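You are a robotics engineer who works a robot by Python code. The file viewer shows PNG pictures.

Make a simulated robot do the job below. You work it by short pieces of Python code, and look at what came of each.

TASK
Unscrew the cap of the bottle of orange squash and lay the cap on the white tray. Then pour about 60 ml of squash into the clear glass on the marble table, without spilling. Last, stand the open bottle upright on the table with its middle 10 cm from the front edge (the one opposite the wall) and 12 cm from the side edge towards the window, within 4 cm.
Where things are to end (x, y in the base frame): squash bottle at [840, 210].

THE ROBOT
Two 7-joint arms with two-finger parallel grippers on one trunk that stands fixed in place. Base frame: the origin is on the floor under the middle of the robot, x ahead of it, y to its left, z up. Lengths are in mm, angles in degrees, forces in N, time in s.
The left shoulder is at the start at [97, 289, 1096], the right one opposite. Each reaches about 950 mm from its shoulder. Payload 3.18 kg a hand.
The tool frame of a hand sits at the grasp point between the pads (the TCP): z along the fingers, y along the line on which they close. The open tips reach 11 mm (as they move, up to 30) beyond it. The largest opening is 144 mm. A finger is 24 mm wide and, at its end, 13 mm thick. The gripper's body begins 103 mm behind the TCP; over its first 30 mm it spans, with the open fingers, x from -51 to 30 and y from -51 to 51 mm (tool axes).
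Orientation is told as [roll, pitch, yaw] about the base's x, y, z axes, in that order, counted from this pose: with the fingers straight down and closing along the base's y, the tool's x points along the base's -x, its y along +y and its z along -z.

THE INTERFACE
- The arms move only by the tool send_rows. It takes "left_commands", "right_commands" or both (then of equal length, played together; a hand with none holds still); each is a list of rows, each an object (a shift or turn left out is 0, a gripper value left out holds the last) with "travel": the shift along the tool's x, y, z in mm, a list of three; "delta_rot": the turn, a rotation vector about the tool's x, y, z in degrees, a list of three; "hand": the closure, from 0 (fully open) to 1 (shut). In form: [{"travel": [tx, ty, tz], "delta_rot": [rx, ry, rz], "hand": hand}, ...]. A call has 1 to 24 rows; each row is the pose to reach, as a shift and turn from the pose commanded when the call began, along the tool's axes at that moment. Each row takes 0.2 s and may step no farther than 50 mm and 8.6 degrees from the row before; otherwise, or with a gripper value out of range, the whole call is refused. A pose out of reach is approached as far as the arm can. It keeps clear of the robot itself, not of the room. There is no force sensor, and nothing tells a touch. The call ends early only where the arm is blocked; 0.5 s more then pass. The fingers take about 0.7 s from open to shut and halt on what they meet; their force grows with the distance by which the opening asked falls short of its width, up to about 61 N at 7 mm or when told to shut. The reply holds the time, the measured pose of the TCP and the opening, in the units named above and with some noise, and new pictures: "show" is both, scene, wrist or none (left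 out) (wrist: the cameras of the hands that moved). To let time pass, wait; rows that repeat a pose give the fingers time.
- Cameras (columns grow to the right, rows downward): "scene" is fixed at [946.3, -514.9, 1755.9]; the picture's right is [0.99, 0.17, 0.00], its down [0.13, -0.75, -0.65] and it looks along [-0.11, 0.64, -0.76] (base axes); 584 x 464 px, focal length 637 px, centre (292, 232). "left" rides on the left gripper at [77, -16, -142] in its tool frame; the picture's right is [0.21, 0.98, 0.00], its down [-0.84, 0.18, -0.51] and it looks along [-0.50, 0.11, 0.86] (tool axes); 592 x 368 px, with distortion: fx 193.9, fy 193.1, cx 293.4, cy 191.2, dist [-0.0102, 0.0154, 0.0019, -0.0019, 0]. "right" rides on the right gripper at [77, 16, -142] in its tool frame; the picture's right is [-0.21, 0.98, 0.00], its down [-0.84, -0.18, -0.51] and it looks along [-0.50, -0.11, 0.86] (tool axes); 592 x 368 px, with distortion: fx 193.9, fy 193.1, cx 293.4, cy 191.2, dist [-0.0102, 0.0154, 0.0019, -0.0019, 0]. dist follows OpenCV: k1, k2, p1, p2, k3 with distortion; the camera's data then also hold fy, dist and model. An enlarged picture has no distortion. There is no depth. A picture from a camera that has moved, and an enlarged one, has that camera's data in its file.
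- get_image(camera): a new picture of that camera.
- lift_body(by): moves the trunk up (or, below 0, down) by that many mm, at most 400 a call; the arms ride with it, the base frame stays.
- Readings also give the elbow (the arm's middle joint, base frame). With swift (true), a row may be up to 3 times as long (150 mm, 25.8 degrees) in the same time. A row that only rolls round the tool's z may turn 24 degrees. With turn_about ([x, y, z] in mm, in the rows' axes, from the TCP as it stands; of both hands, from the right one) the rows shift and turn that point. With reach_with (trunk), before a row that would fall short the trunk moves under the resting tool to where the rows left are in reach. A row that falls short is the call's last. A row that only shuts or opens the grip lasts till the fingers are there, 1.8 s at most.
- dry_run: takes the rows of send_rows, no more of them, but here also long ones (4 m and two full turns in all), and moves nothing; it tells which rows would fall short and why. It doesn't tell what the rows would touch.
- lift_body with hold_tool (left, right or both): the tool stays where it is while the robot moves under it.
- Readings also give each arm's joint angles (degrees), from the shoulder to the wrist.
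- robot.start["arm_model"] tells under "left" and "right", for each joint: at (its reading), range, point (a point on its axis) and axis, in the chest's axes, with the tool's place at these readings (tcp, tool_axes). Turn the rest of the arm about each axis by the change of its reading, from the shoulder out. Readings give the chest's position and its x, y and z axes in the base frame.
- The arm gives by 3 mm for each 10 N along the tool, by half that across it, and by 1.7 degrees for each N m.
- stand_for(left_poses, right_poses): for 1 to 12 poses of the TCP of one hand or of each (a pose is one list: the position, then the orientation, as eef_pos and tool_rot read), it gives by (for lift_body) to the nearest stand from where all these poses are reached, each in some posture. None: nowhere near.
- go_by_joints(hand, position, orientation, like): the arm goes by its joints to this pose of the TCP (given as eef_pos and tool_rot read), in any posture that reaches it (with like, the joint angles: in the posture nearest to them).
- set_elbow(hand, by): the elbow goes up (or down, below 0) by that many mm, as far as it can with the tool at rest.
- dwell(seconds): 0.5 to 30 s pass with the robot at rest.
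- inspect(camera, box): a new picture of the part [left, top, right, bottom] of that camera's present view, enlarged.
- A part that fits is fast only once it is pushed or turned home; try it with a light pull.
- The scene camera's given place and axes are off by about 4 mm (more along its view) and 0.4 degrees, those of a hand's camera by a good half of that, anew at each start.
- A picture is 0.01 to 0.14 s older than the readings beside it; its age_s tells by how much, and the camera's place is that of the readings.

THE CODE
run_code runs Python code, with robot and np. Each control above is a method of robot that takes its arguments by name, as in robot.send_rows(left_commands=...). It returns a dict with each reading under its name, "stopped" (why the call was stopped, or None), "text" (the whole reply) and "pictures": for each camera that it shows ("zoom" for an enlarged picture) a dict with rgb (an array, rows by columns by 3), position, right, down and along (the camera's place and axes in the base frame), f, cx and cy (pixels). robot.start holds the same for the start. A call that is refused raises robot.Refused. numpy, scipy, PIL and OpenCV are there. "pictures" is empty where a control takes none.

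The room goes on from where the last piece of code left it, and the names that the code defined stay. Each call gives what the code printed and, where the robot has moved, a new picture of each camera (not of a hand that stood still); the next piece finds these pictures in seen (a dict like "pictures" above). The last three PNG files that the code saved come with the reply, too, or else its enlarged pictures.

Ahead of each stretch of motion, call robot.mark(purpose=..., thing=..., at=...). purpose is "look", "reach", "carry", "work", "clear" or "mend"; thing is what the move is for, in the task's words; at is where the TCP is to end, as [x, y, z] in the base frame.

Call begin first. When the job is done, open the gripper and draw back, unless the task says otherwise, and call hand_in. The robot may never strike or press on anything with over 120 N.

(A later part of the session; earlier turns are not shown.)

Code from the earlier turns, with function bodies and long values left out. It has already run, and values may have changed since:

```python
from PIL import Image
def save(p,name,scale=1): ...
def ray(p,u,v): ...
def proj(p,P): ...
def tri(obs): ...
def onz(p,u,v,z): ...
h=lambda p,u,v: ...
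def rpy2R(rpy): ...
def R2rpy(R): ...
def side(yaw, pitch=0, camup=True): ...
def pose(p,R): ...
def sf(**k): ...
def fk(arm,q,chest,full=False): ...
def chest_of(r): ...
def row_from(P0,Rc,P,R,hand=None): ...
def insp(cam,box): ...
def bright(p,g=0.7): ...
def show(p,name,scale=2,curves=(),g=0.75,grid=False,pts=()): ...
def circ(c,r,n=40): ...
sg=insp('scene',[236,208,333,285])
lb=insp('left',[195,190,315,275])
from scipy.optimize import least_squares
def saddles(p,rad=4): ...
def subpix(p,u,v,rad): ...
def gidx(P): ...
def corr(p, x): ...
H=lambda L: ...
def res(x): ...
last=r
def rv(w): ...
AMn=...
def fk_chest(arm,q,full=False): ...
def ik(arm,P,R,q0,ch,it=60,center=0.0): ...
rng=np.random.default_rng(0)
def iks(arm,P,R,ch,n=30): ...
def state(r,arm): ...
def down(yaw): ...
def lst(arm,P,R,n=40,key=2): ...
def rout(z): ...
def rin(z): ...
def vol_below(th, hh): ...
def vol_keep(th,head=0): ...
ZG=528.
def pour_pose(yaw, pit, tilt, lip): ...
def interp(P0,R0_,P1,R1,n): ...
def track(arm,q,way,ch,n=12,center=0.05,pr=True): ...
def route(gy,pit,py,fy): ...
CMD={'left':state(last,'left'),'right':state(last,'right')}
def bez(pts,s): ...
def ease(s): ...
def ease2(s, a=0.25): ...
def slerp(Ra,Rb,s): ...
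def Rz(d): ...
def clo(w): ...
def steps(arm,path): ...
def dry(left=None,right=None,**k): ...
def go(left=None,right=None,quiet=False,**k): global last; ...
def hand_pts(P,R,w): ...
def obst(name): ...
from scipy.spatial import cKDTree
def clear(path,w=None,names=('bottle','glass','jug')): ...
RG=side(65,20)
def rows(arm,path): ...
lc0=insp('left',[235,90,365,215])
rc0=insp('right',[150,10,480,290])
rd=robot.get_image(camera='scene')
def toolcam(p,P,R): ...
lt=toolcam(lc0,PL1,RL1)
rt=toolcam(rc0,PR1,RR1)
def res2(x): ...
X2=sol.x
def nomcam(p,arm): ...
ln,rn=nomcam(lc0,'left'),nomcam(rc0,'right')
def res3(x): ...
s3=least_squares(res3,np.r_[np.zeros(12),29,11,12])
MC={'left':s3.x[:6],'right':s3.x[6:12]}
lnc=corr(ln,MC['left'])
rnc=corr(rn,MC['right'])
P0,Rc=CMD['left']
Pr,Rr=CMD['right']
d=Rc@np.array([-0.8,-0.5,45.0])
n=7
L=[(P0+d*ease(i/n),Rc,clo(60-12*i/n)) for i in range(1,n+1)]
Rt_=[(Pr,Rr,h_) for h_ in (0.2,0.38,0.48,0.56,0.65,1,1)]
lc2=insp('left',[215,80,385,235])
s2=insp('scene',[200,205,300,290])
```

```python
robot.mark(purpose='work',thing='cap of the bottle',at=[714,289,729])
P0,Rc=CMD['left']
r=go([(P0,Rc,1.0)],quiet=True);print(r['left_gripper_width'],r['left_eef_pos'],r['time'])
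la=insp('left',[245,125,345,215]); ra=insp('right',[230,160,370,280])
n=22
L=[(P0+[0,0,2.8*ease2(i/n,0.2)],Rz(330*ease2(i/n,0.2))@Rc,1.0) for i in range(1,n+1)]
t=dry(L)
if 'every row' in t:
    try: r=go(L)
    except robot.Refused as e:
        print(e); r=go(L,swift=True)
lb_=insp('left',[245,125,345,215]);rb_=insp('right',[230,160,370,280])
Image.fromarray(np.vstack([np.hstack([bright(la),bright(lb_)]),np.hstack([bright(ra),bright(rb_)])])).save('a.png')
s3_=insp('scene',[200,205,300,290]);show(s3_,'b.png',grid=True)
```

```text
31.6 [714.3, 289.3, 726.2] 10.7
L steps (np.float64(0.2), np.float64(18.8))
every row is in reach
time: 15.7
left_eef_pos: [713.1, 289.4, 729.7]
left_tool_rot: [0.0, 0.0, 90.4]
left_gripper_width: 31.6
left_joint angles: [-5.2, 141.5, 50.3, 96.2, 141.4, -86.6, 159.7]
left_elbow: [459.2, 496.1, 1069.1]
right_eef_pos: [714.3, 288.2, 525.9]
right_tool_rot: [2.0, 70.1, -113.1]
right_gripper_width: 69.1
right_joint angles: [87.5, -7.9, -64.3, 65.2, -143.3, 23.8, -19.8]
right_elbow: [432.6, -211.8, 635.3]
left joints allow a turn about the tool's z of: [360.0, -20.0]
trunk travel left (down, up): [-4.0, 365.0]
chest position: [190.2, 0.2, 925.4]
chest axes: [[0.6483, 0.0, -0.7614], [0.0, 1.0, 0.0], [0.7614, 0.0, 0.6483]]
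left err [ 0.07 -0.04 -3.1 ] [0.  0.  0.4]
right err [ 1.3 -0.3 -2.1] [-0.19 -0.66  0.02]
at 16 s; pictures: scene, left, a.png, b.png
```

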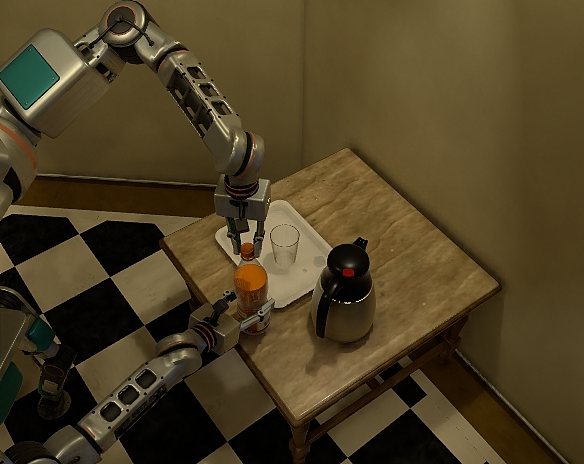

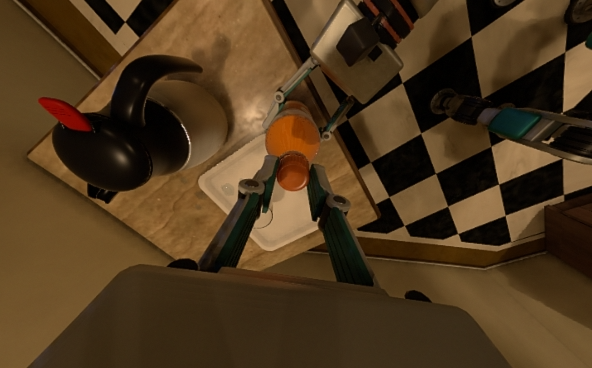

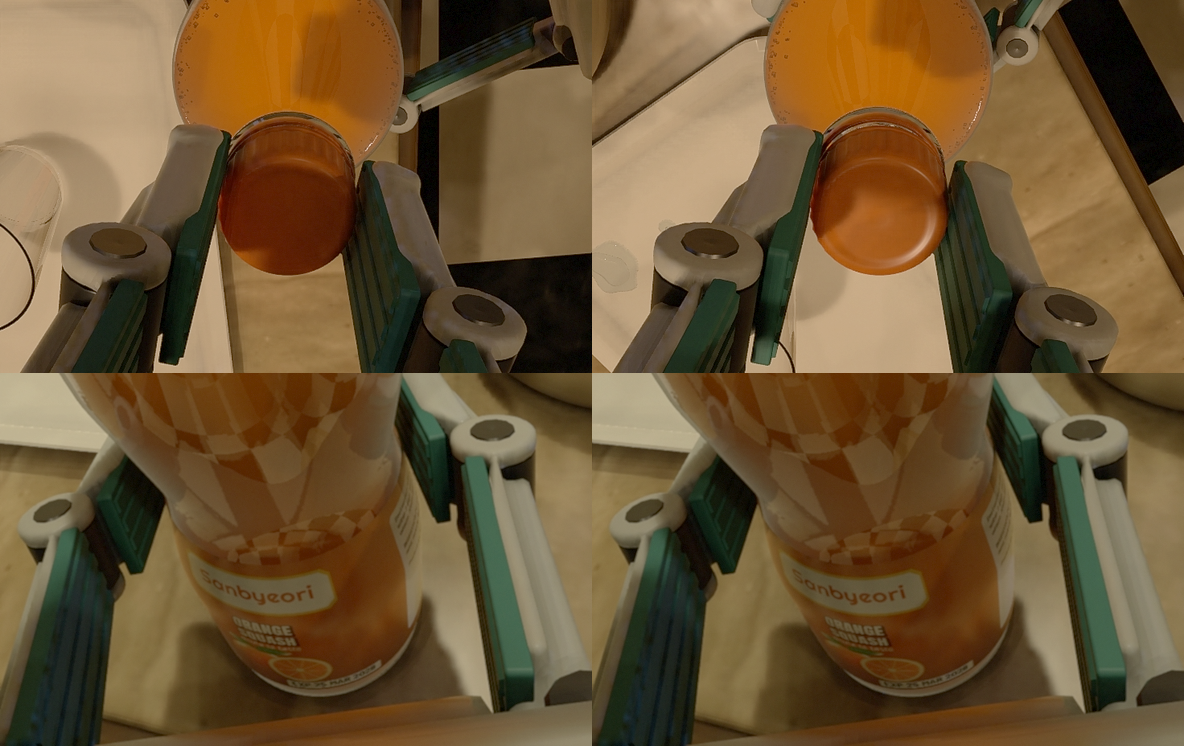

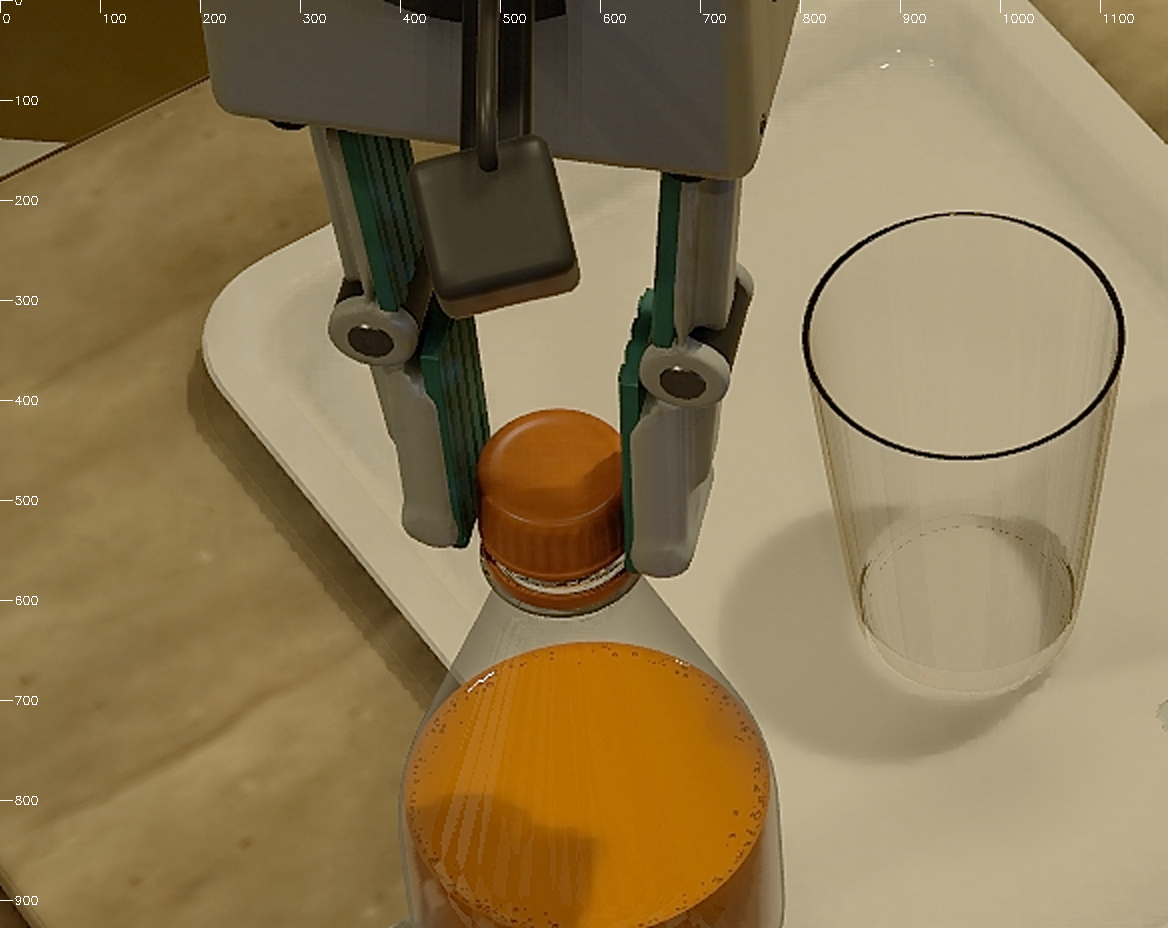

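```python
robot.mark(purpose='work',thing='cap of the bottle',at=[713.5,289.4,733.5])
P0,Rc=CMD['left']
r=go([(P0+[0,0,2],Rc,1.0),(P0+[0,0,4],Rc,1.0)])
s4_=insp('scene',[200,205,300,290])
a=np.hstack([bright(s3_)[170:370,190:370],bright(s4_)[170:370,190:370]])
Image.fromarray(a).resize((1080,600),Image.BICUBIC).save('a.png')
```

```text
time: 16.5
left_eef_pos: [713.0, 289.1, 733.8]
left_tool_rot: [0.0, 0.0, 90.3]
left_gripper_width: 31.6
left_joint angles: [-4.9, 141.6, 50.3, 95.9, 141.9, -87.0, 159.5]
left_elbow: [459.5, 496.5, 1067.7]
right_eef_pos: [714.8, 288.2, 525.8]
right_tool_rot: [1.3, 70.0, -113.7]
right_gripper_width: 69.1
right_joint angles: [87.6, -8.0, -64.3, 65.1, -143.0, 23.9, -19.8]
right_elbow: [432.6, -211.8, 635.3]
left joints allow a turn about the tool's z of: [360.0, -20.0]
trunk travel left (down, up): [-4.0, 365.0]
chest position: [190.2, 0.2, 925.4]
chest axes: [[0.6483, 0.0, -0.7614], [0.0, 1.0, 0.0], [0.7614, 0.0, 0.6483]]
left err [-0.03 -0.34 -3.  ] [0.  0.  0.3]
right err [ 1.8 -0.3 -2.2] [-0.18 -0.41  0.08]
at 16 s; pictures: scene, left, a.png
```

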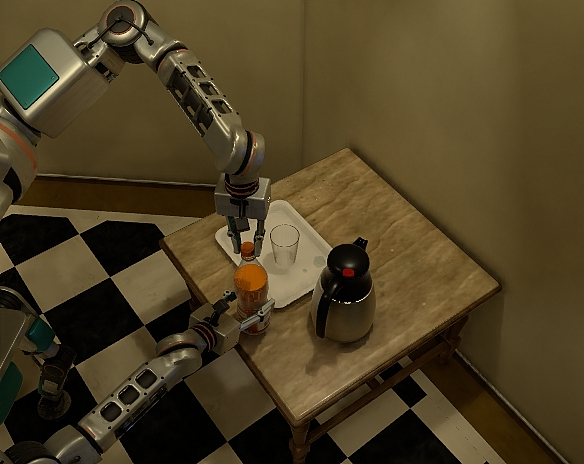

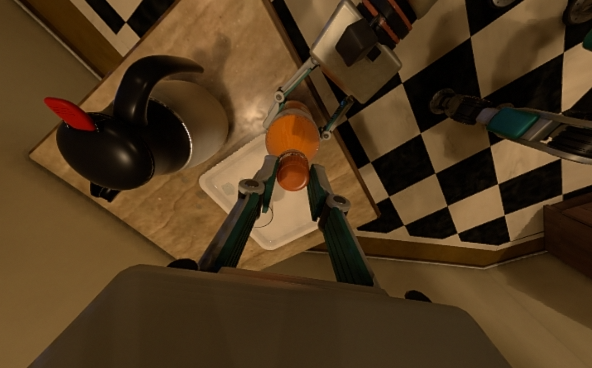

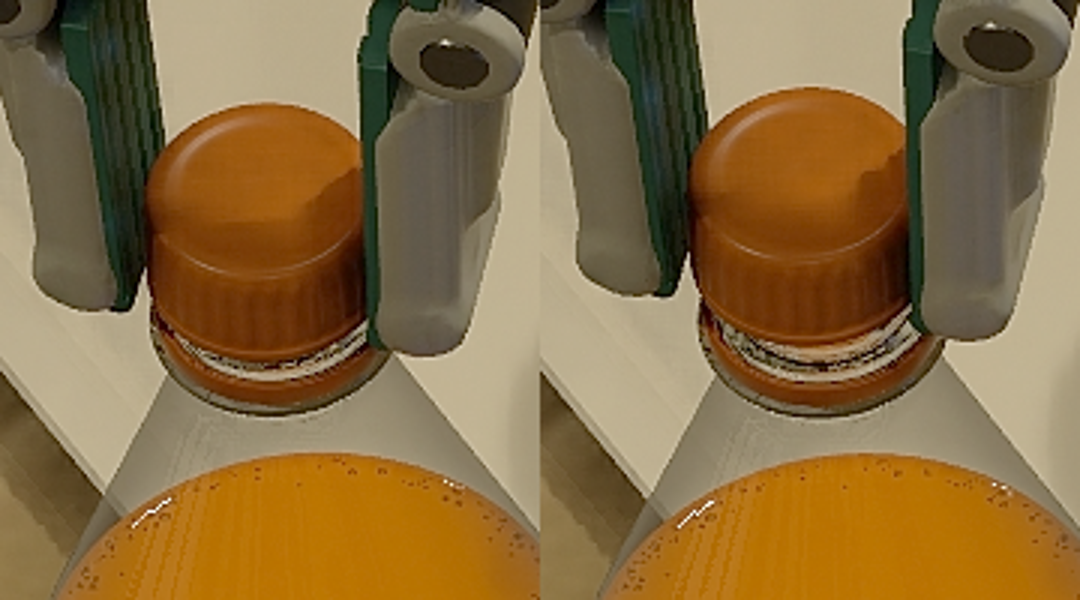

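```python
CC={'scene':X2[0:6],'left':X2[6:12],'right':X2[12:18]}
B0=np.array([713.9,289.3]);G0=np.array([754.9,484.0])
TREES={n:cKDTree(obst(n)) for n in ('bottle','glass','jug')}
print(tri([h(corr(sg,CC['scene']),826,752),h(corr(lb,CC['left']),826,404),h(corr(lc0,CC['left']),111,317),h(corr(lc2,CC['left']),172,328)]))
P0,Rc=CMD['left'];Pr,Rr=CMD['right']
OFF=np.array([0.3,-0.2,-3.1])
CAP=np.array([655,540,464.])-OFF
N=22;L=[];Rp=[]
Rend=down(5)
PK=np.array([625,-60,640.]);RK=side(72,22)
for i in range(1,N+1):
    s=ease2(i/N,0.3)
    L.append((bez([P0,P0+[0,0,75],P0+[-30,130,70],CAP+[0,0,230],CAP+[0,0,110],CAP],s),slerp(Rc,Rend,ease2((i-3)/(N-6),0.25)),1.0))
    s2=ease2((i-7)/(N-7),0.35)
    Rp.append((bez([Pr,Pr-Rr[:,2]*170,PK],s2),slerp(Rr,RK,ease((s2-0.3)/0.7)),1.0 if i<3 else 0.15))
dry(L,Rp);clear([(p[0]+OFF,p[1],p[2]) for p in L],w=32);clear(Rp[6:],w=122)
```

```text
(array([810.9, 465.5, 425. ]), [1.3, 2.0, 1.5, 0.5])
L steps (np.float64(36.7), np.float64(7.1))
R steps (np.float64(40.2), np.float64(1.6))
every row is in reach
[713. 289. 736.] {'bottle': 3, 'glass': 225, 'jug': 142} zmin 705
[713. 290. 741.] {'bottle': 3, 'glass': 229, 'jug': 144} zmin 710
[713. 292. 749.] {'bottle': 6, 'glass': 234, 'jug': 146} zmin 718
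[712. 297. 758.] {'bottle': 16, 'glass': 239, 'jug': 149} zmin 728
[709. 306. 767.] {'bottle': 25, 'glass': 242, 'jug': 153} zmin 737
[706. 322. 774.] {'bottle': 32, 'glass': 240, 'jug': 157} zmin 744
[700. 346. 776.] {'bottle': 41, 'glass': 233, 'jug': 162} zmin 746
[694. 372. 771.] {'bottle': 54, 'glass': 221, 'jug': 167} zmin 741
[687. 401. 760.] {'bottle': 73, 'glass': 204, 'jug': 173} zmin 730
[681. 429. 743.] {'bottle': 96, 'glass': 183, 'jug': 182} zmin 713
[675. 455. 722.] {'bottle': 116, 'glass': 159, 'jug': 191} zmin 691
[669. 479. 695.] {'bottle': 133, 'glass': 133, 'jug': 199} zmin 665
[665. 499. 665.] {'bottle': 148, 'glass': 105, 'jug': 207} zmin 635
[661. 515. 633.] {'bottle': 154, 'glass': 76, 'jug': 203} zmin 602
[658. 527. 598.] {'bottle': 161, 'glass': 53, 'jug': 202} zmin 568
[656. 534. 563.] {'bottle': 166, 'glass': 47, 'jug': 202} zmin 533
[655. 538. 533.] {'bottle': 165, 'glass': 46, 'jug': 198} zmin 502
[655. 539. 508.] {'bottle': 162, 'glass': 46, 'jug': 193} zmin 477
[655. 540. 489.] {'bottle': 161, 'glass': 47, 'jug': 188} zmin 458
[655. 540. 475.] {'bottle': 161, 'glass': 44, 'jug': 184} zmin 444
[655. 540. 467.] {'bottle': 162, 'glass': 36, 'jug': 182} zmin 436
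[655. 540. 464.] {'bottle': 162, 'glass': 33, 'jug': 181} zmin 434
[713. 288. 528.] {'bottle': 26, 'glass': 137, 'jug': 70} zmin 510
[712. 286. 529.] {'bottle': 25, 'glass': 140, 'jug': 72} zmin 511
[708. 277. 533.] {'bottle': 26, 'glass': 150, 'jug': 81} zmin 515
[701. 263. 538.] {'bottle': 26, 'glass': 166, 'jug': 91} zmin 520
[693. 242. 546.] {'bottle': 31, 'glass': 188, 'jug': 99} zmin 528
[683. 214. 556.] {'bottle': 45, 'glass': 218, 'jug': 114} zmin 538
[672. 181. 568.] {'bottle': 70, 'glass': 254, 'jug': 139} zmin 550
[662. 147. 579.] {'bottle': 101, 'glass': 292, 'jug': 167} zmin 561
[653. 111. 591.] {'bottle': 135, 'glass': 331, 'jug': 197} zmin 573
[645.  74. 602.] {'bottle': 172, 'glass': 371, 'jug': 230} zmin 584
[638.  36. 613.] {'bottle': 210, 'glass': 412, 'jug': 263} zmin 595
[633.   2. 623.] {'bottle': 243, 'glass': 447, 'jug': 294} zmin 605
[629. -25. 630.] {'bottle': 270, 'glass': 475, 'jug': 319} zmin 612
[627. -44. 636.] {'bottle': 289, 'glass': 495, 'jug': 338} zmin 617
[625. -56. 639.] {'bottle': 301, 'glass': 507, 'jug': 349} zmin 621
[625. -60. 640.] {'bottle': 305, 'glass': 511, 'jug': 353} zmin 622
at 16 s; pictures: scene
```

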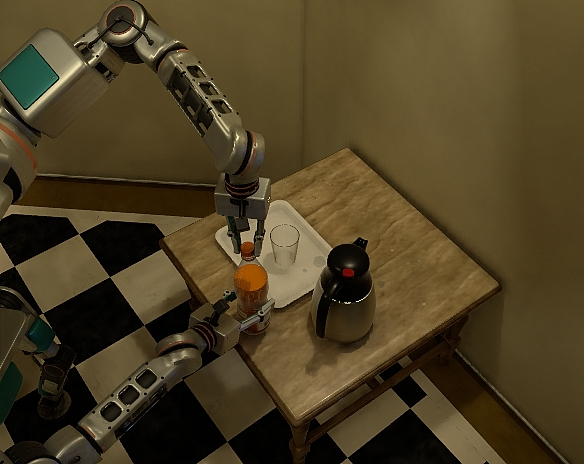

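```python
CAP=np.array([652,540,458.])-OFF
N=23;L=[];Rp=[]
for i in range(1,N+1):
    s=ease2(i/N,0.3)
    L.append((bez([P0,P0+[0,0,45],P0+[0,0,90],P0+[-40,170,50],CAP+[0,0,210],CAP+[0,0,90],CAP],s),slerp(Rc,Rend,ease2((i-4)/(N-7),0.25)),1.0))
    s2=ease2((i-8)/(N-8),0.35)
    Rp.append((bez([Pr,Pr-Rr[:,2]*170,PK],s2),slerp(Rr,RK,ease((s2-0.3)/0.7)),1.0 if i<4 else 0.15))
t=dry(L,Rp)
print([p[0].round(1).tolist() for p in L[:6]])
if 'every row' in t:
    robot.mark(purpose='carry',thing='cap to the white tray',at=[652,540,458])
    r=go(L,Rp)
    show(insp('left',[215,90,375,230]),'a.png',grid=True)
    s5=insp('scene',[205,205,305,285]);show(s5,'b.png',grid=True)
```

```text
L steps (np.float64(40.8), np.float64(7.1))
R steps (np.float64(40.2), np.float64(1.6))
every row is in reach
[[713.0, 289.4, 738.0], [713.0, 289.5, 741.7], [713.0, 289.7, 747.6], [712.8, 290.5, 755.6], [712.1, 293.3, 765.0], [710.5, 299.9, 774.3]]
time: 21.5
left_eef_pos: [651.3, 539.9, 459.7]
left_tool_rot: [0.2, 0.3, 5.3]
left_gripper_width: 31.6
left_joint angles: [-40.8, 114.4, 57.2, 86.6, 110.5, -67.3, 44.0]
left_elbow: [377.3, 607.1, 889.9]
right_eef_pos: [625.3, -60.2, 638.5]
right_tool_rot: [0.4, 67.9, -107.6]
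right_gripper_width: 122.7
right_joint angles: [84.2, 51.2, -55.6, 122.4, -108.6, 35.5, -34.9]
right_elbow: [360.6, -556.5, 715.1]
left joints allow a turn about the tool's z of: [220.0, -130.0]
right joints allow a turn about the tool's z of: [250.0, -220.0]
trunk travel left (down, up): [-4.0, 365.0]
chest position: [189.7, 0.0, 925.8]
chest axes: [[0.6494, 0.0002, -0.7605], [0.0, 1.0, 0.0002], [0.7605, -0.0002, 0.6494]]
left err [-0.4 -0.3 -1.4] [0.17 0.32 0.3 ]
right err [ 0.3 -0.2 -1.5] [-0.14 -0.11  0.03]
at 21 s; pictures: scene, right, left, a.png, b.png
```

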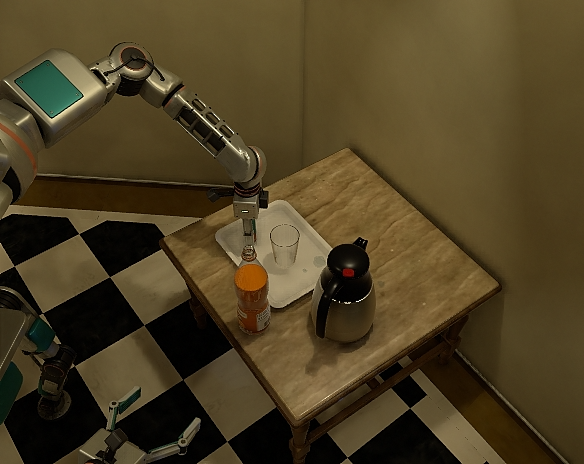

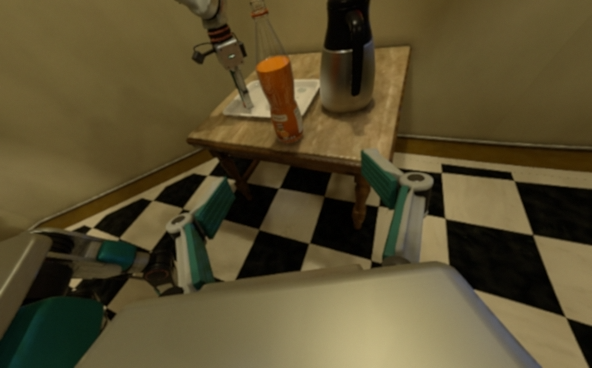

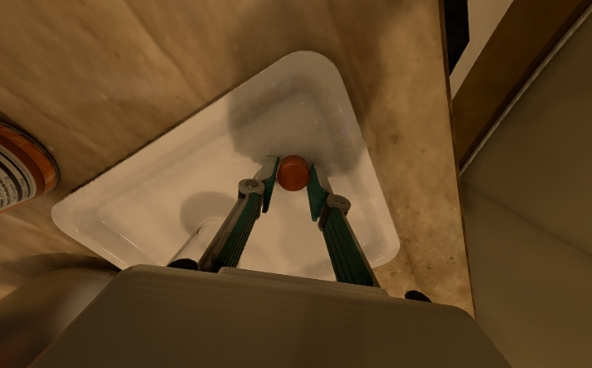

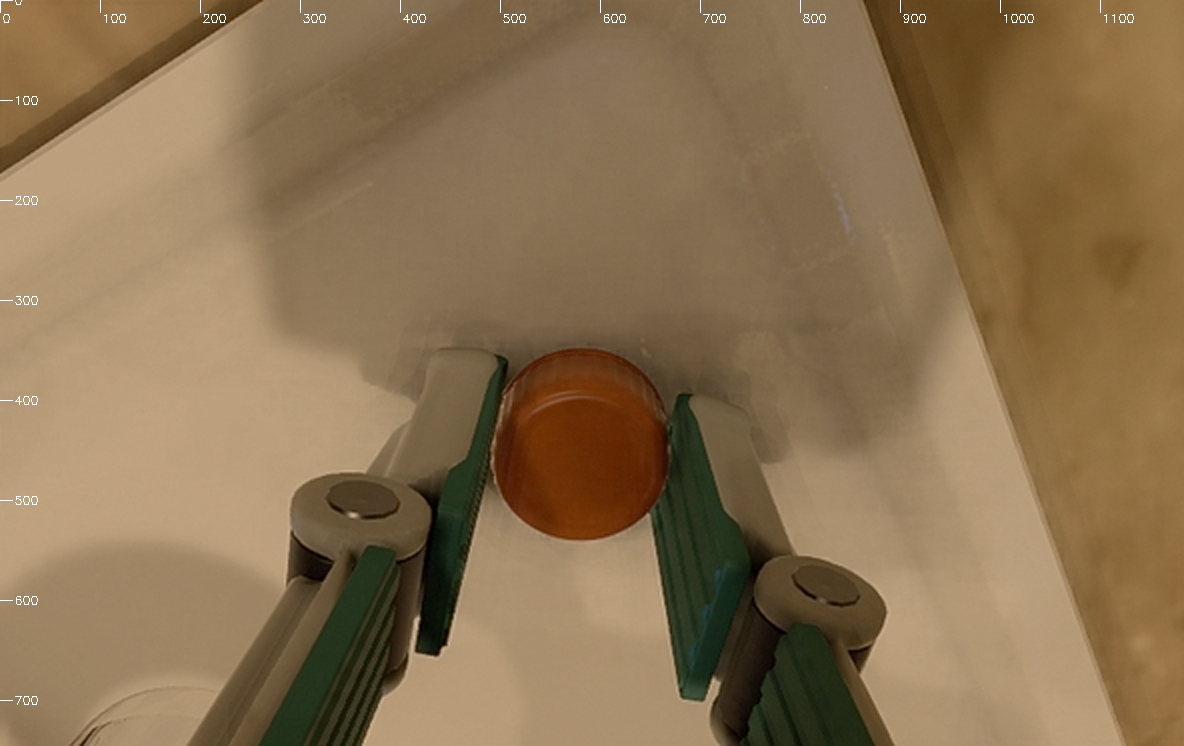

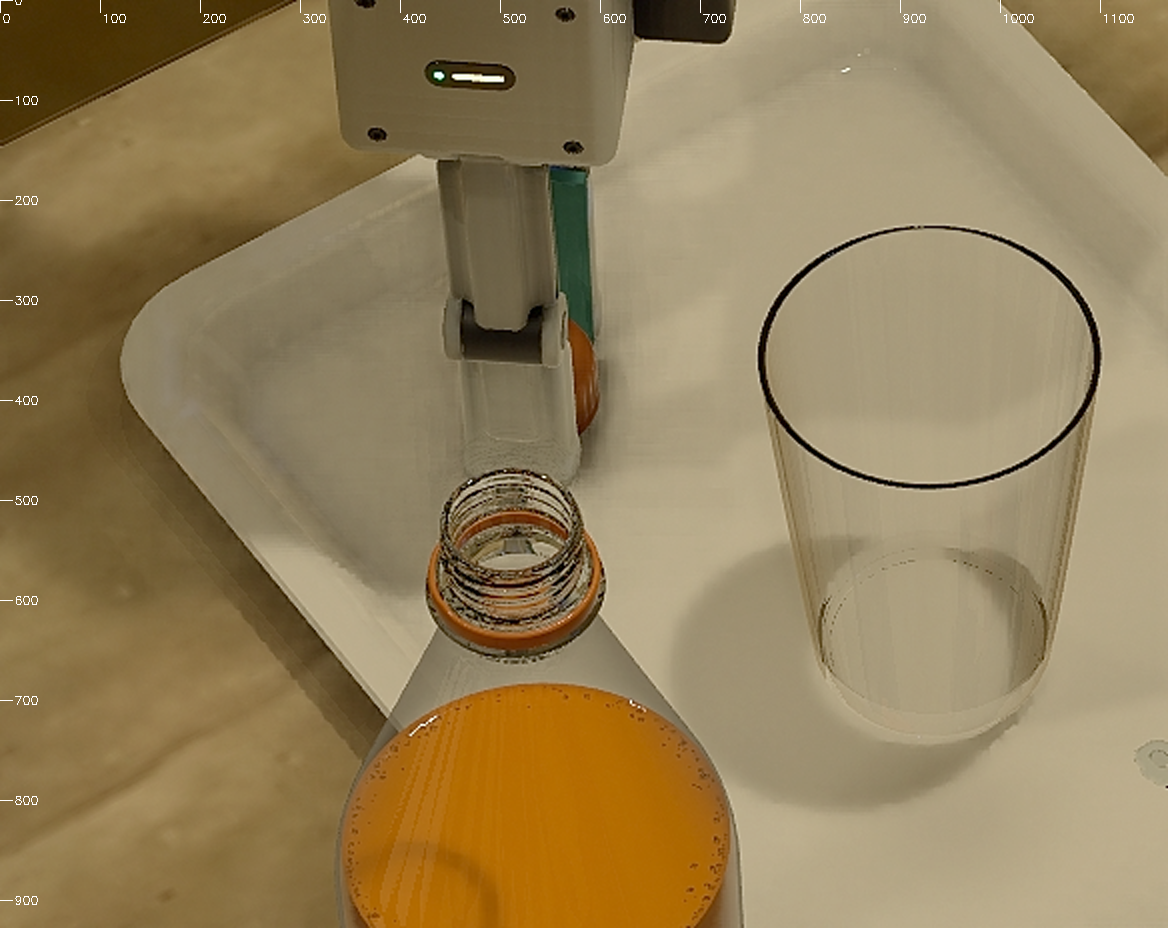

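```python
s5c=corr(s5,CC['scene'])
for z in (706,708,710,712): print(z,onz(s5c,*H([(512,525)])[0],z),onz(s5c,*H([(536,846)])[0],z-98),np.linalg.norm(onz(s5c,*H([(441,525)])[0],z)-onz(s5c,*H([(583,525)])[0],z))/2)
def pour_pose(yaw,pit,tilt,lip,beta=90):
    a=np.radians(yaw+beta);d=np.array([np.cos(a),np.sin(a),0]);ax=np.cross([0,0,1],d)
    Q=rv(ax*np.radians(tilt))
    lip_rel=Q@(d*12+np.array([0,0,710-ZG]))
    return np.array(lip)-lip_rel,Q@side(yaw,pit)
ch=chest_of(last);ql=np.array(last['left_joint angles'])
def route(gy,pit,py,fy,beta=90):
    g=np.array([*B0,ZG]);Rg=side(gy,pit)
    a=np.radians(py+beta);d=np.array([np.cos(a),np.sin(a),0])
    lip=np.array([*G0,562])-d*12
    return [([650,535,540],down(0)),([600,430,590],side(gy*0.7,55)),
     (g-Rg[:,2]*110+[0,0,5],Rg),(g,Rg),(g+[-10,0,40],Rg),pour_pose(py,pit,50,lip+[0,0,110]-d*50,beta),pour_pose(py,pit,83,lip,beta),pour_pose(py,pit,50,lip+[0,0,110]-d*50,beta),
     ([690,280,570],side((py+fy)/2,pit)),([830,198,ZG+20],side(fy,pit)),([830,198,ZG],side(fy,pit)),(np.array([830,198,ZG])-side(fy,pit)[:,2]*130,side(fy,pit))]
for args in [(-30,15,-35,10),(-15,15,-30,10),(-10,20,-25,10,75)]:
    W=route(*args);print(args)
    track('left',ql,W,ch)
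    print('B2');q0,_,_=ik('left',*W[2],[70,55,-65,130,-20,-60,-60],ch);print(q0.round(0));track('left',q0,W[3:],ch)
    dry(W)
```

```text
706 [714.9  290.25 706.  ] [714.52 289.57 608.  ] 12.867950072943735
708 [715.34 288.71 708.  ] [714.92 288.17 610.  ] 12.843442311313147
710 [715.79 287.18 710.  ] [715.33 286.77 612.  ] 12.818934549682599
712 [716.23 285.65 712.  ] [715.74 285.37 614.  ] 12.794426788051968
(-30, 15, -35, 10)
[650 535 540] [-22. 112.  46.  94. 116. -75.  43.] [359. 618. 940.] 0.0
[600 430 590] [  39.   36.   23.  131.   88. -109.  172.] [177. 513. 623.] 34.8
[622. 342. 561.] [ 37.  -6.  37. 122.  96. -87. 140.] [146. 270. 550.] 29.0
[714. 289. 528.] [ 41.   4.  17. 110.  82. -61. 137.] [182. 322. 547.] 0.0
[704. 289. 568.] [ 40.   8.  15. 117.  79. -61. 146.] [173. 348. 551.] 0.0
[635. 313. 564.] [ 29.  37.   7. 111. 125. -47. 164.] [129. 513. 632.] 0.0
[644. 325. 552.] [ 33.  46.  -4.  99. 159. -48. 168.] [161. 550. 659.] 0.0
[635. 313. 564.] [ 28.  50.  -1. 111. 140. -34. 149.] [144. 565. 680.] 0.0
[690 280 570] [ 66.  63. -60. 126. 128.  53.  80.] [272. 600. 733.] 0.0
[830. 198. 548.] [ 80.  26. -59.  98. 123.  80.  59.] [386. 424. 625.] 0.0
[830. 198. 528.] [ 75.  23. -54.  95. 121.  74.  59.] [366. 406. 606.] 0.0
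[706. 176. 562.] [ 60.  24. -52. 117. 108.  87.  45.] [282. 412. 576.] 0.0
B2
[ 62.  83. -64. 122. -76. -33. -28.]
[714. 289. 528.] [ 71.  65. -63. 110. -63. -21. -49.] [281. 608. 752.] 0.0
[704. 289. 568.] [ 73.  70. -63. 117. -51. -22. -58.] [276. 622. 780.] 0.0
[635. 313. 564.] [  77.   79.  -75.  111. -124.  -33.   68.] [256. 640. 826.] 0.0
[644. 325. 552.] [  87.   74.  -88.   99. -124.  -52.  111.] [282. 630. 807.] 0.0
[635. 313. 564.] [  87.   79.  -87.  111. -120.  -35.   66.] [265. 640. 834.] 0.0
[690 280 570] [ 81.  65. -78. 126. -24. -59. -62.] [303. 607. 762.] 0.0
[830. 198. 548.] [ 85.  28. -67.  98.  -7. -83. -70.] [406. 436. 645.] 0.0
[830. 198. 528.] [ 83.  27. -66.  95. -11. -81. -70.] [398. 429. 635.] 0.0
[706. 176. 562.] [ 68.  28. -62. 117. -14. -96. -73.] [323. 438. 600.] 0.0
L steps (np.float64(163.7), np.float64(160.0))
every row is in reach
(-15, 15, -30, 10)
[650 535 540] [-22. 112.  46.  94. 116. -75.  43.] [359. 618. 940.] 0.0
[600 430 590] [  88.  -23.   64.  135.   58. -162.  172.] [429. 172. 649.] 35.1
[611. 317. 561.] [ 27. -15.  27. 131.  74. -63. 138.] [ 90. 211. 572.] 40.6
[714. 289. 528.] [ 38.  -7.  15. 116.  60. -49. 142.] [160. 255. 549.] 0.0
[704. 289. 568.] [ 38.  -8.  17. 123.  57. -57. 149.] [161. 245. 550.] 0.0
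[650. 303. 564.] [ 29.  38.   4. 113. 118. -37. 166.] [132. 514. 632.] 4.3
[658. 316. 552.] [ 33.  45.  -6. 101. 156. -39. 165.] [159. 542. 651.] 0.0
[650. 303. 564.] [ 30.  51.  -6. 113. 137. -23. 147.] [152. 568. 681.] 0.0
[690 280 570] [ 66.  61. -60. 126. 127.  58.  77.] [273. 595. 724.] 0.0
[830. 198. 548.] [ 79.  26. -59.  98. 123.  79.  58.] [384. 422. 623.] 0.0
[830. 198. 528.] [ 74.  23. -53.  95. 121.  74.  58.] [364. 405. 604.] 0.0
[706. 176. 562.] [ 59.  23. -52. 117. 108.  87.  45.] [281. 411. 575.] 0.0
B2
[ 61.  76. -67. 131. -41. -56. -53.]
[714. 289. 528.] [ 70.  61. -65. 116. -34. -45. -65.] [286. 593. 728.] 0.0
[704. 289. 568.] [ 71.  65. -63. 123. -26. -48. -70.] [281. 607. 749.] 0.0
[650. 303. 564.] [  61.   75.  -56.  113. -118.  -26.   56.] [243. 634. 798.] 0.0
[658. 316. 552.] [  78.   72.  -78.  101. -119.  -46.  102.] [274. 626. 791.] 0.0
[650. 303. 564.] [  78.   77.  -76.  113. -108.  -31.   52.] [263. 636. 816.] 0.0
[690 280 570] [ 78.  64. -74. 126. -22. -62. -64.] [300. 601. 749.] 0.0
[830. 198. 548.] [ 84.  28. -65.  98.  -8. -83. -71.] [401. 434. 641.] 0.0
[830. 198. 528.] [ 82.  27. -64.  95. -12. -80. -71.] [394. 427. 632.] 0.0
[706. 176. 562.] [ 67.  28. -61. 117. -14. -95. -74.] [320. 436. 598.] 0.0
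L steps (np.float64(163.7), np.float64(170.0))
left hand would fall short: row 6, 7, 8, 9, 10, 11, 12 (row 6: joint 2, 7 at its end (1 is at the shoulder); short by 14.0 mm and 20.0 degrees; another posture of the arm reaches the last pose; with reach_with the robot looks for a place from which the rows are in reach)
(-10, 20, -25, 10, 75)
[650 535 540] [-22. 112.  46.  94. 116. -75.  43.] [359. 618. 940.] 0.0
[600 430 590] [  85.  -23.   61.  136.   54. -156.  172.] [417. 172. 639.] 38.1
[612. 307. 571.] [ 26. -17.  22. 137.  57. -64. 150.] [ 92. 192. 576.] 43.4
[714. 289. 528.] [ 40. -14.  17. 119.  47. -55. 151.] [171. 212. 555.] 0.0
[704. 289. 568.] [ 40. -15.  17. 126.  46. -63. 156.] [175. 203. 557.] 0.0
[620. 324. 564.] [ 26.  72.  -9. 119. 131. -16. 164.] [185. 634. 793.] 42.9
[630. 335. 552.] [ 42.  69. -22. 102. 164. -42. 172.] [212. 624. 767.] 4.4
[620. 324. 564.] [ 29.  76. -14. 119. 143. -13. 152.] [197. 640. 810.] 0.0
[690 280 570] [ 87.  64. -81. 129. 133.  69.  77.] [321. 601. 762.] 0.0
[830. 198. 548.] [ 89.  30. -69. 100. 132.  87.  60.] [421. 443. 662.] 0.0
[830. 198. 528.] [ 79.  25. -58.  97. 129.  79.  56.] [387. 420. 624.] 0.0
[710. 177. 572.] [ 65.  25. -54. 120. 114.  96.  39.] [311. 421. 588.] 0.0
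B2
[ 64.  74. -68. 137. -23. -64. -63.]
[714. 289. 528.] [ 73.  60. -66. 119. -17. -54. -73.] [296. 589. 725.] 0.0
[704. 289. 568.] [ 73.  63. -64. 126. -11. -57. -76.] [292. 601. 744.] 0.0
[620. 324. 564.] [ 31.  78. -17. 119. -34.  12. -43.] [203. 642. 818.] 0.0
[630. 335. 552.] [ 44.  71. -26. 102. -32.  41. -32.] [219. 628. 778.] 0.0
[620. 324. 564.] [ 31.  78. -17. 119. -34.  12. -43.] [203. 642. 819.] 0.0
[690 280 570] [ 75.  62. -67. 129. -10. -66. -73.] [297. 597. 739.] 0.0
[830. 198. 548.] [ 84.  28. -62. 100.  -1. -84. -76.] [403. 432. 641.] 0.0
[830. 198. 528.] [ 82.  27. -62.  97.  -4. -81. -75.] [398. 428. 635.] 0.0
[710. 177. 572.] [ 69.  28. -59. 120.  -5. -99. -78.] [330. 434. 601.] 0.0
L steps (np.float64(163.7), np.float64(173.3))
left hand would fall short: row 6, 7, 8, 9, 10, 11, 12 (row 6: joint 7 at its end (1 is at the shoulder); short by 24.0 mm and 19.0 degrees; another posture of the arm reaches the last pose; with reach_with the robot looks for a place from which the rows are in reach)
at 21 s; pictures: scene
```

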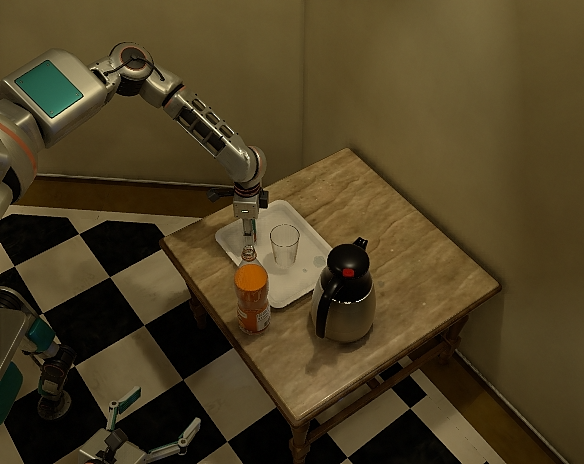

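```python
B0=np.array([714.6,289.0]);TREES['bottle']=cKDTree(obst('bottle'))
def route2(gy,pit,py,fy,beta=90):
    g=np.array([*B0,ZG]);Rg=side(gy,pit)
    a=np.radians(py+beta);d=np.array([np.cos(a),np.sin(a),0])
    lip=np.array([*G0,562])-d*12
    return [(g-Rg[:,2]*105,Rg),(g,Rg),(g+[-10,0,30],Rg),pour_pose(py,pit,50,lip+[0,0,110]-d*50,beta),pour_pose(py,pit,83,lip,beta),pour_pose(py,pit,50,lip+[0,0,110]-d*50,beta),
     ([690,280,560],side((py+fy)/2,pit)),([830,198,ZG+20],side(fy,pit)),([830,198,ZG],side(fy,pit)),(np.array([830,198,ZG])-side(fy,pit)[:,2]*130,side(fy,pit))]
qa=track('left',ql,[([640,525,550],down(0))],ch)[0]
for args,seed in [((-25,5,-35,10),[70,55,-65,130,-20,-70,-60]),((-25,5,-35,10),[40,65,-40,130,-40,-60,-60])]:
    W=route2(*args);print(args)
    q0,_,_=ik('left',*W[0],seed,ch);print(q0.round(0),fk('left',q0,ch,True)[2][3]);track('left',q0,W[1:],ch)
    path=[fk('left',qa+(q0-qa)*s,ch) for s in np.linspace(0,1,13)]
    clear(path,w=115)
```

```text
[640 525 550] [-20. 110.  46.  97. 116. -76.  46.] [349. 622. 942.] 0.0
(-25, 5, -35, 10)
[ 61.  74. -70. 115. -79. -51. -22.] [237.53 631.13 788.49]
[715. 289. 528.] [ 69.  61. -66. 106. -75. -37. -32.] [282. 594. 727.] 0.0
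[705. 289. 558.] [ 68.  65. -63. 112. -69. -37. -38.] [272. 606. 744.] 0.0
[635. 313. 564.] [  67.   76.  -69.  111. -106.  -42.   51.] [248. 634. 802.] 0.0
[644. 325. 552.] [  72.   74.  -75.  105. -109.  -48.   92.] [261. 630. 793.] 0.0
[635. 313. 564.] [  71.   76.  -74.  111. -104.  -43.   50.] [253. 635. 806.] 0.0
[690 280 560] [ 68.  61. -68. 119. -46. -57. -52.] [277. 591. 720.] 0.0
[830. 198. 548.] [ 77.  24. -60.  93. -29. -75. -68.] [372. 414. 612.] 0.0
[830. 198. 528.] [ 75.  23. -60.  89. -33. -73. -66.] [368. 408. 607.] 0.0
[702. 176. 539.] [ 61.  26. -60. 109. -37. -85. -69.] [284. 422. 580.] 0.0
[640. 525. 550.] {'bottle': 123, 'glass': 67, 'jug': 210} zmin 530
[635. 606. 545.] {'bottle': 200, 'glass': 91, 'jug': 250} zmin 509
[629. 672. 548.] {'bottle': 235, 'glass': 131, 'jug': 291} zmin 499
[623. 721. 554.] {'bottle': 264, 'glass': 159, 'jug': 329} zmin 495
[622. 750. 558.] {'bottle': 279, 'glass': 188, 'jug': 357} zmin 493
[624. 758. 559.] {'bottle': 283, 'glass': 201, 'jug': 364} zmin 491
[631. 746. 555.] {'bottle': 290, 'glass': 183, 'jug': 349} zmin 489
[641. 714. 549.] {'bottle': 273, 'glass': 158, 'jug': 327} zmin 486
[651. 662. 541.] {'bottle': 249, 'glass': 108, 'jug': 271} zmin 484
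[659. 594. 534.] {'bottle': 189, 'glass': 41, 'jug': 213} zmin 485
[658. 513. 530.] {'bottle': 120, 'glass': 40, 'jug': 178} zmin 489
[646. 424. 531.] {'bottle': 50, 'glass': 39, 'jug': 186} zmin 488
[620. 333. 537.] {'bottle': 65, 'glass': 92, 'jug': 178} zmin 494
(-25, 5, -35, 10)
[ 39.  70. -44. 115. -87. -41. -23.] [198.34 623.1  763.84]
[715. 289. 528.] [ 55.  57. -47. 106. -83. -27. -36.] [246. 580. 695.] 0.0
[705. 289. 558.] [ 54.  60. -46. 112. -74. -28. -43.] [242. 594. 714.] 0.0
[635. 313. 564.] [  58.   75.  -59.  111. -110.  -39.   52.] [237. 633. 793.] 0.0
[644. 325. 552.] [  68.   73.  -70.  105. -112.  -47.   93.] [255. 629. 788.] 0.0
[635. 313. 564.] [  68.   76.  -70.  111. -105.  -42.   51.] [250. 635. 803.] 0.0
[690 280 560] [ 65.  60. -65. 119. -47. -56. -53.] [272. 590. 716.] 0.0
[830. 198. 548.] [ 75.  24. -58.  93. -31. -74. -69.] [368. 411. 609.] 0.0
[830. 198. 528.] [ 75.  23. -58.  89. -34. -72. -67.] [364. 405. 604.] 0.0
[702. 176. 539.] [ 60.  25. -59. 109. -38. -84. -70.] [280. 419. 578.] 0.0
[640. 525. 550.] {'bottle': 123, 'glass': 67, 'jug': 210} zmin 530
[640. 601. 544.] {'bottle': 195, 'glass': 85, 'jug': 246} zmin 508
[639. 663. 545.] {'bottle': 229, 'glass': 124, 'jug': 282} zmin 496
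[639. 708. 551.] {'bottle': 255, 'glass': 146, 'jug': 315} zmin 492
[641. 734. 556.] {'bottle': 273, 'glass': 170, 'jug': 342} zmin 490
[645. 740. 558.] {'bottle': 277, 'glass': 184, 'jug': 348} zmin 490
[651. 727. 558.] {'bottle': 285, 'glass': 172, 'jug': 334} zmin 489
[658. 694. 553.] {'bottle': 265, 'glass': 149, 'jug': 308} zmin 488
[664. 644. 547.] {'bottle': 236, 'glass': 94, 'jug': 253} zmin 488
[665. 580. 541.] {'bottle': 176, 'glass': 37, 'jug': 203} zmin 489
[660. 503. 536.] {'bottle': 111, 'glass': 47, 'jug': 177} zmin 492
[645. 420. 535.] {'bottle': 49, 'glass': 38, 'jug': 189} zmin 490
[620. 333. 537.] {'bottle': 65, 'glass': 92, 'jug': 178} zmin 494
at 21 s; pictures: none, as the robot has not moved
```

```python
def trans(gy,pit,sgn,ymid,n=12,P0=None):
    g=np.array([*B0,ZG]);Rg=side(gy,pit)
    P0=CMD['left'][0] if P0 is None else P0
    out=[]
    for i in range(1,n+1):
        t=i/n;s=ease2(t,0.2)
        P=bez([P0,P0+[0,0,150],[560,470,600],g-Rg[:,2]*190+[0,20,0],g-Rg[:,2]*75],s)
        u=ease2((t-0.1)/0.85,0.25)
        yaw=bez([[5],[ymid],[gy]],u)[0]
        R=side(yaw,90+(pit-90)*u)@Rz(sgn*180*(1-u))
        out.append((P,R))
    return out
for gy,pit,py in [(-10,5,-30),(-20,5,-35)]:
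  for sgn in (1,-1):
    for ymid in (35,-20):
        T=trans(gy,pit,sgn,ymid);W=T+route2(gy,pit,py,10)[1:]
        print('==',gy,sgn,ymid)
        Q=track('left',ql,W,ch,n=4,pr=False);print(Q[5].round(0),Q[12].round(0),Q[15].round(0),Q[-2].round(0))
        print(robot.dry_run(left_commands=rows('left',W))['text'])
```

```text
== -10 1 35
[-43.  92.  61. 141.  44. -77. 172.] [ -66.  147.  147.  144.  -75. -164.  172.] [-54. 116.  37. 107. -71. -73.  83.] [ -66.  147.   68.   91.    6. -104.  -26.]
left hand would fall short: row 7, 8 (row 7: joint 4 at its end (1 is at the shoulder); short by 12.0 mm and 8.0 degrees; another posture of the arm reaches the last pose; with reach_with the robot looks for a place from which the rows are in reach)
== -10 1 -20
[ -4.  72.  32. 135.  61. -55. 130.] [ 34.  -1.   8. 111.  68. -24. 125.] [ 28.  34.   1. 107. 141. -32. 169.] [ 65.  15. -42.  89. 103.  59.  69.]
every row is in reach
== -10 -1 35
[-14.  93.  32. 141.  44. -76.  31.] [ -52.  137.   33.  111.  -15. -101.   -7.] [-47. 121.  26. 107. -65. -81.  86.] [ -66.  147.   68.   91.    6. -104.  -26.]
left hand would fall short: row 7, 8, 19, 20, 21 (row 7: joint 4 at its end (1 is at the shoulder); short by 14.0 mm and 10.0 degrees; another posture of the arm reaches the last pose; with reach_with the robot looks for a place from which the rows are in reach)
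== -10 -1 -20
[-12.  75.  37. 135.  58. -51. -33.] [ 38.  34. -22. 111. -56. -22. -85.] [ 29.  44.  -8. 107. -24.  24. -49.] [ 63.  13. -38.  89. -49. -55. -83.]
every row is in reach
== -20 1 35
[ 22.  70.   6. 140.  50. -83. 172.] [ 35.  17.  -0. 108.  85. -19. 121.] [ 27.  39.   1. 105. 151. -37. 165.] [ 65.  15. -42.  89. 103.  59.  69.]
left hand would fall short: row 15, 16, 17, 18 (row 15: joint 7 at its end (1 is at the shoulder); short by 32.0 mm and 30.0 degrees; another posture of the arm reaches the last pose; with reach_with the robot looks for a place from which the rows are in reach)
== -20 1 -20
[ -4.  71.  34. 133.  65. -53. 122.] [ 35.  20.  -2. 108.  84. -15. 122.] [ 27.  39.   1. 105. 152. -37. 164.] [ 65.  15. -42.  89. 103.  59.  69.]
every row is in reach
== -20 -1 35
[-13.  89.  32. 140.  44. -72.  23.] [-49. 134.  29. 108. -32. -90.  -5.] [-45. 119.  24. 105. -73. -80.  92.] [ -66.  147.   68.   91.    6. -104.  -26.]
left hand would fall short: row 19, 20, 21 (row 19: joint 1, 2 at its end (1 is at the shoulder); short by 35.0 mm and 5.0 degrees; another posture of the arm reaches the last pose; with reach_with the robot looks for a place from which the rows are in reach)
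== -20 -1 -20
[-12.  74.  39. 133.  63. -49. -41.] [  37.   34.  -15.  108.  -51.   -2. -100.] [ 29.  51. -10. 105. -17.  31. -56.] [ 61.  11. -35.  89. -51. -53. -85.]
every row is in reach
at 21 s; pictures: scene
```

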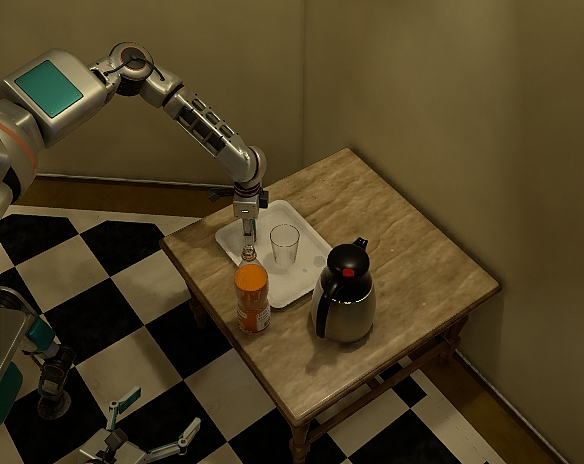

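```python
for gy,ymid in [(-10,-20),(-10,-5),(-10,8)]:
    T=trans(gy,5,-1,ymid,n=22)
    print('==',gy,ymid)
    Q=track('left',ql,T,ch,n=2,pr=False,center=0.0)
    for q,p in list(zip(Q,T))[1::2]: print(p[0].round(0),q.round(0),fk('left',q,ch,True)[2][3].round(0))
    T12=trans(gy,5,-1,ymid,n=13)
    print(robot.dry_run(left_commands=rows('left',T12+route2(gy,5,-32,10)[1:]))['text'])
    Pe,Re=T12[-1]
    print(robot.dry_run(left_commands=rows('left',T12+[(Pe,Re@Rz(a)) for a in range(40,221,20)]))['text'])
    print(robot.dry_run(left_commands=rows('left',T))['text'])
```

```text
== -10 -20
[651. 540. 476.] [-39. 113.  57.  88. 111. -69.  45.] [370. 613. 899.]
[646. 536. 513.] [-34. 109.  58.  95. 109. -73.  43.] [347. 624. 910.]
[632. 521. 550.] [-31. 101.  60. 107. 101. -73.  30.] [297. 641. 912.]
[613. 498. 570.] [-30.  90.  61. 121.  87. -65.   5.] [235. 652. 901.]
[594. 467. 577.] [-32.  82.  59. 131.  67. -53. -18.] [183. 653. 891.]
[579. 431. 574.] [-34.  78.  50. 137.  34. -39. -30.] [156. 650. 885.]
[574. 393. 564.] [-27.  81.  28. 139. -13. -39. -19.] [171. 651. 874.]
[580. 356. 552.] [-37. 107.  18. 134. -34. -77.   3.] [323. 633. 889.]
[603. 323. 541.] [-54. 121.  29. 127. -28. -99.  -5.] [390. 594. 839.]
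[630. 306. 536.] [ -58.  127.   34.  121.  -24. -106.  -11.] [416. 569. 815.]
[641. 302. 535.] [ -58.  128.   35.  120.  -23. -106.  -12.] [423. 563. 813.]
every row is in reach
left hand would fall short: row 22, 23 (row 22: joint 2, 7 at its end (1 is at the shoulder); short by 2.0 mm and 21.0 degrees; another posture of the arm reaches the last pose; with reach_with the robot looks for a place from which the rows are in reach)
every row is in reach
== -10 -5
[651. 540. 476.] [-39. 113.  57.  88. 111. -69.  45.] [370. 613. 899.]
[646. 536. 513.] [-34. 109.  58.  95. 109. -73.  44.] [347. 624. 910.]
[632. 521. 550.] [-30. 101.  60. 107. 101. -74.  34.] [298. 641. 912.]
[613. 498. 570.] [-30.  91.  61. 122.  85. -67.  14.] [239. 652. 902.]
[594. 467. 577.] [-32.  84.  58. 133.  61. -57.  -4.] [193. 653. 893.]
[579. 431. 574.] [-36.  82.  50. 140.  27. -49. -11.] [175. 652. 888.]
[574. 393. 564.] [-40.  89.  37. 141. -12. -55.  -5.] [213. 653. 886.]
[580. 356. 552.] [-50. 105.  32. 136. -28. -80.  -1.] [309. 635. 867.]
[603. 323. 541.] [-59. 118.  36. 127. -28. -98.  -9.] [374. 600. 827.]
[630. 306. 536.] [ -61.  125.   38.  121.  -27. -103.  -14.] [403. 577. 809.]
[641. 302. 535.] [ -61.  126.   39.  120.  -26. -102.  -15.] [410. 571. 807.]
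every row is in reach
left hand would fall short: row 22, 23 (row 22: joint 2, 7 at its end (1 is at the shoulder); short by 2.0 mm and 21.0 degrees; another posture of the arm reaches the last pose; with reach_with the robot looks for a place from which the rows are in reach)
every row is in reach
== -10 8
[651. 540. 476.] [-39. 113.  57.  88. 111. -69.  45.] [370. 613. 899.]
[646. 536. 513.] [-34. 109.  58.  95. 109. -73.  45.] [347. 624. 910.]
[632. 521. 550.] [-30. 101.  60. 107. 101. -74.  37.] [299. 641. 912.]
[613. 498. 570.] [-30.  92.  60. 122.  83. -69.  22.] [244. 651. 903.]
[594. 467. 577.] [-33.  86.  57. 135.  59. -62.   8.] [205. 654. 894.]
[579. 431. 574.] [-38.  85.  50. 142.  25. -59.   2.] [197. 653. 890.]
[574. 393. 564.] [-45.  93.  41. 143.  -7. -68.   4.] [242. 651. 884.]
[580. 356. 552.] [-54. 107.  36. 137. -22. -87.   0.] [320. 630. 856.]
[603. 323. 541.] [ -60.  119.   37.  128.  -26. -100.   -9.] [376. 598. 822.]
[630. 306. 536.] [ -61.  125.   38.  121.  -26. -103.  -14.] [404. 576. 809.]
[641. 302. 535.] [ -61.  126.   38.  120.  -25. -103.  -15.] [411. 570. 807.]
every row is in reach
left hand would fall short: row 22, 23 (row 22: joint 2, 7 at its end (1 is at the shoulder); short by 2.0 mm and 21.0 degrees; another posture of the arm reaches the last pose; with reach_with the robot looks for a place from which the rows are in reach)
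every row is in reach
at 21 s; pictures: scene
```

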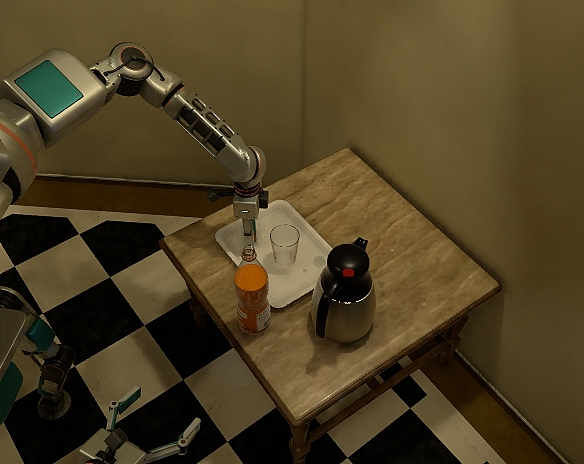

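```python
def best_margin(P,R,seed):
    rg=AMn['left']['rg'];best=None
    for k in range(25):
        q,ep,er=ik('left',P,R,np.array(seed)+rng.normal(0,12,7),ch)
        if ep<1 and er<.5 and q[1]>90:
            m=min((q-rg[:,0]).min(),(rg[:,1]-q).min())
            if best is None or m>best[0]: best=(round(m,1),q.round(0))
    return best
for pit in (5,12,20):
  for fy in (-15,0,10):
    R=side(fy,pit)
    print(pit,fy,best_margin(np.array([830,198,ZG]),R,[-60,140,55,95,0,-100,-25]),best_margin(np.array([830,198,ZG])-R[:,2]*110,R,[-60,140,55,110,0,-100,-25]))
```

```text
5 -15 (np.float64(3.5), array([-63., 143.,  59.,  93., -26., -72., -25.])) (np.float64(9.0), array([-57., 138.,  44., 111., -21., -92., -18.]))
5 0 None (np.float64(0.5), array([ -65.,  146.,   55.,  111.,    2., -114.,  -19.]))
5 10 None None
12 -15 (np.float64(5.3), array([-59., 142.,  59.,  97., -19., -66., -33.])) (np.float64(12.8), array([-52., 134.,  45., 117., -16., -83., -28.]))
12 0 (np.float64(0.0), array([-66., 147.,  69.,  97.,  -1., -85., -37.])) (np.float64(3.2), array([ -63.,  143.,   59.,  117.,    7., -108.,  -27.]))
12 10 None None
20 -15 (np.float64(6.1), array([-54., 141.,  58., 100.,  -8., -60., -42.])) (np.float64(15.9), array([-50., 130.,  52., 122.,  -7., -73., -42.]))
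20 0 (np.float64(1.8), array([-64., 145.,  72., 100.,   8., -80., -46.])) (np.float64(6.7), array([ -59.,  140.,   63.,  121.,   16., -102.,  -35.]))
20 10 None None
at 21 s; pictures: none, as the robot has not moved
```

```python
robot.mark(purpose='carry',thing='cap to the white tray',at=[652,540,456.5])
P0,Rc=CMD['left']
r=go([(P0+[0,0,-3],Rc,1.0),(P0+[0,0,-3],Rc,clo(56))])
show(insp('left',[215,90,375,230]),'a.png',grid=True)
ch=chest_of(last);ql=np.array(last['left_joint angles'])
```

```text
time: 23.2
left_eef_pos: [651.0, 540.6, 459.4]
left_tool_rot: [0.1, -0.1, 5.2]
left_gripper_width: 55.9
left_joint angles: [-40.8, 114.3, 57.2, 86.8, 110.1, -66.8, 44.0]
left_elbow: [378.8, 610.5, 895.2]
right_eef_pos: [624.8, -60.5, 638.5]
right_tool_rot: [0.3, 67.9, -107.7]
right_gripper_width: 122.6
right_joint angles: [84.2, 51.2, -55.6, 122.4, -108.6, 35.5, -34.9]
right_elbow: [356.7, -553.8, 718.1]
left joints allow a turn about the tool's z of: [220.0, -130.0]
trunk travel left (down, up): [-4.0, 365.0]
chest position: [189.1, -0.1, 925.3]
chest axes: [[0.6494, 0.0004, -0.7605], [0.0, 1.0, 0.0005], [0.7605, -0.0004, 0.6494]]
left err [-0.7  0.4  1.3] [ 0.11 -0.09  0.2 ]
right err [-0.2 -0.5 -1.5] [-0.13 -0.08  0.02]
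at 23 s; pictures: scene, left, a.png
```

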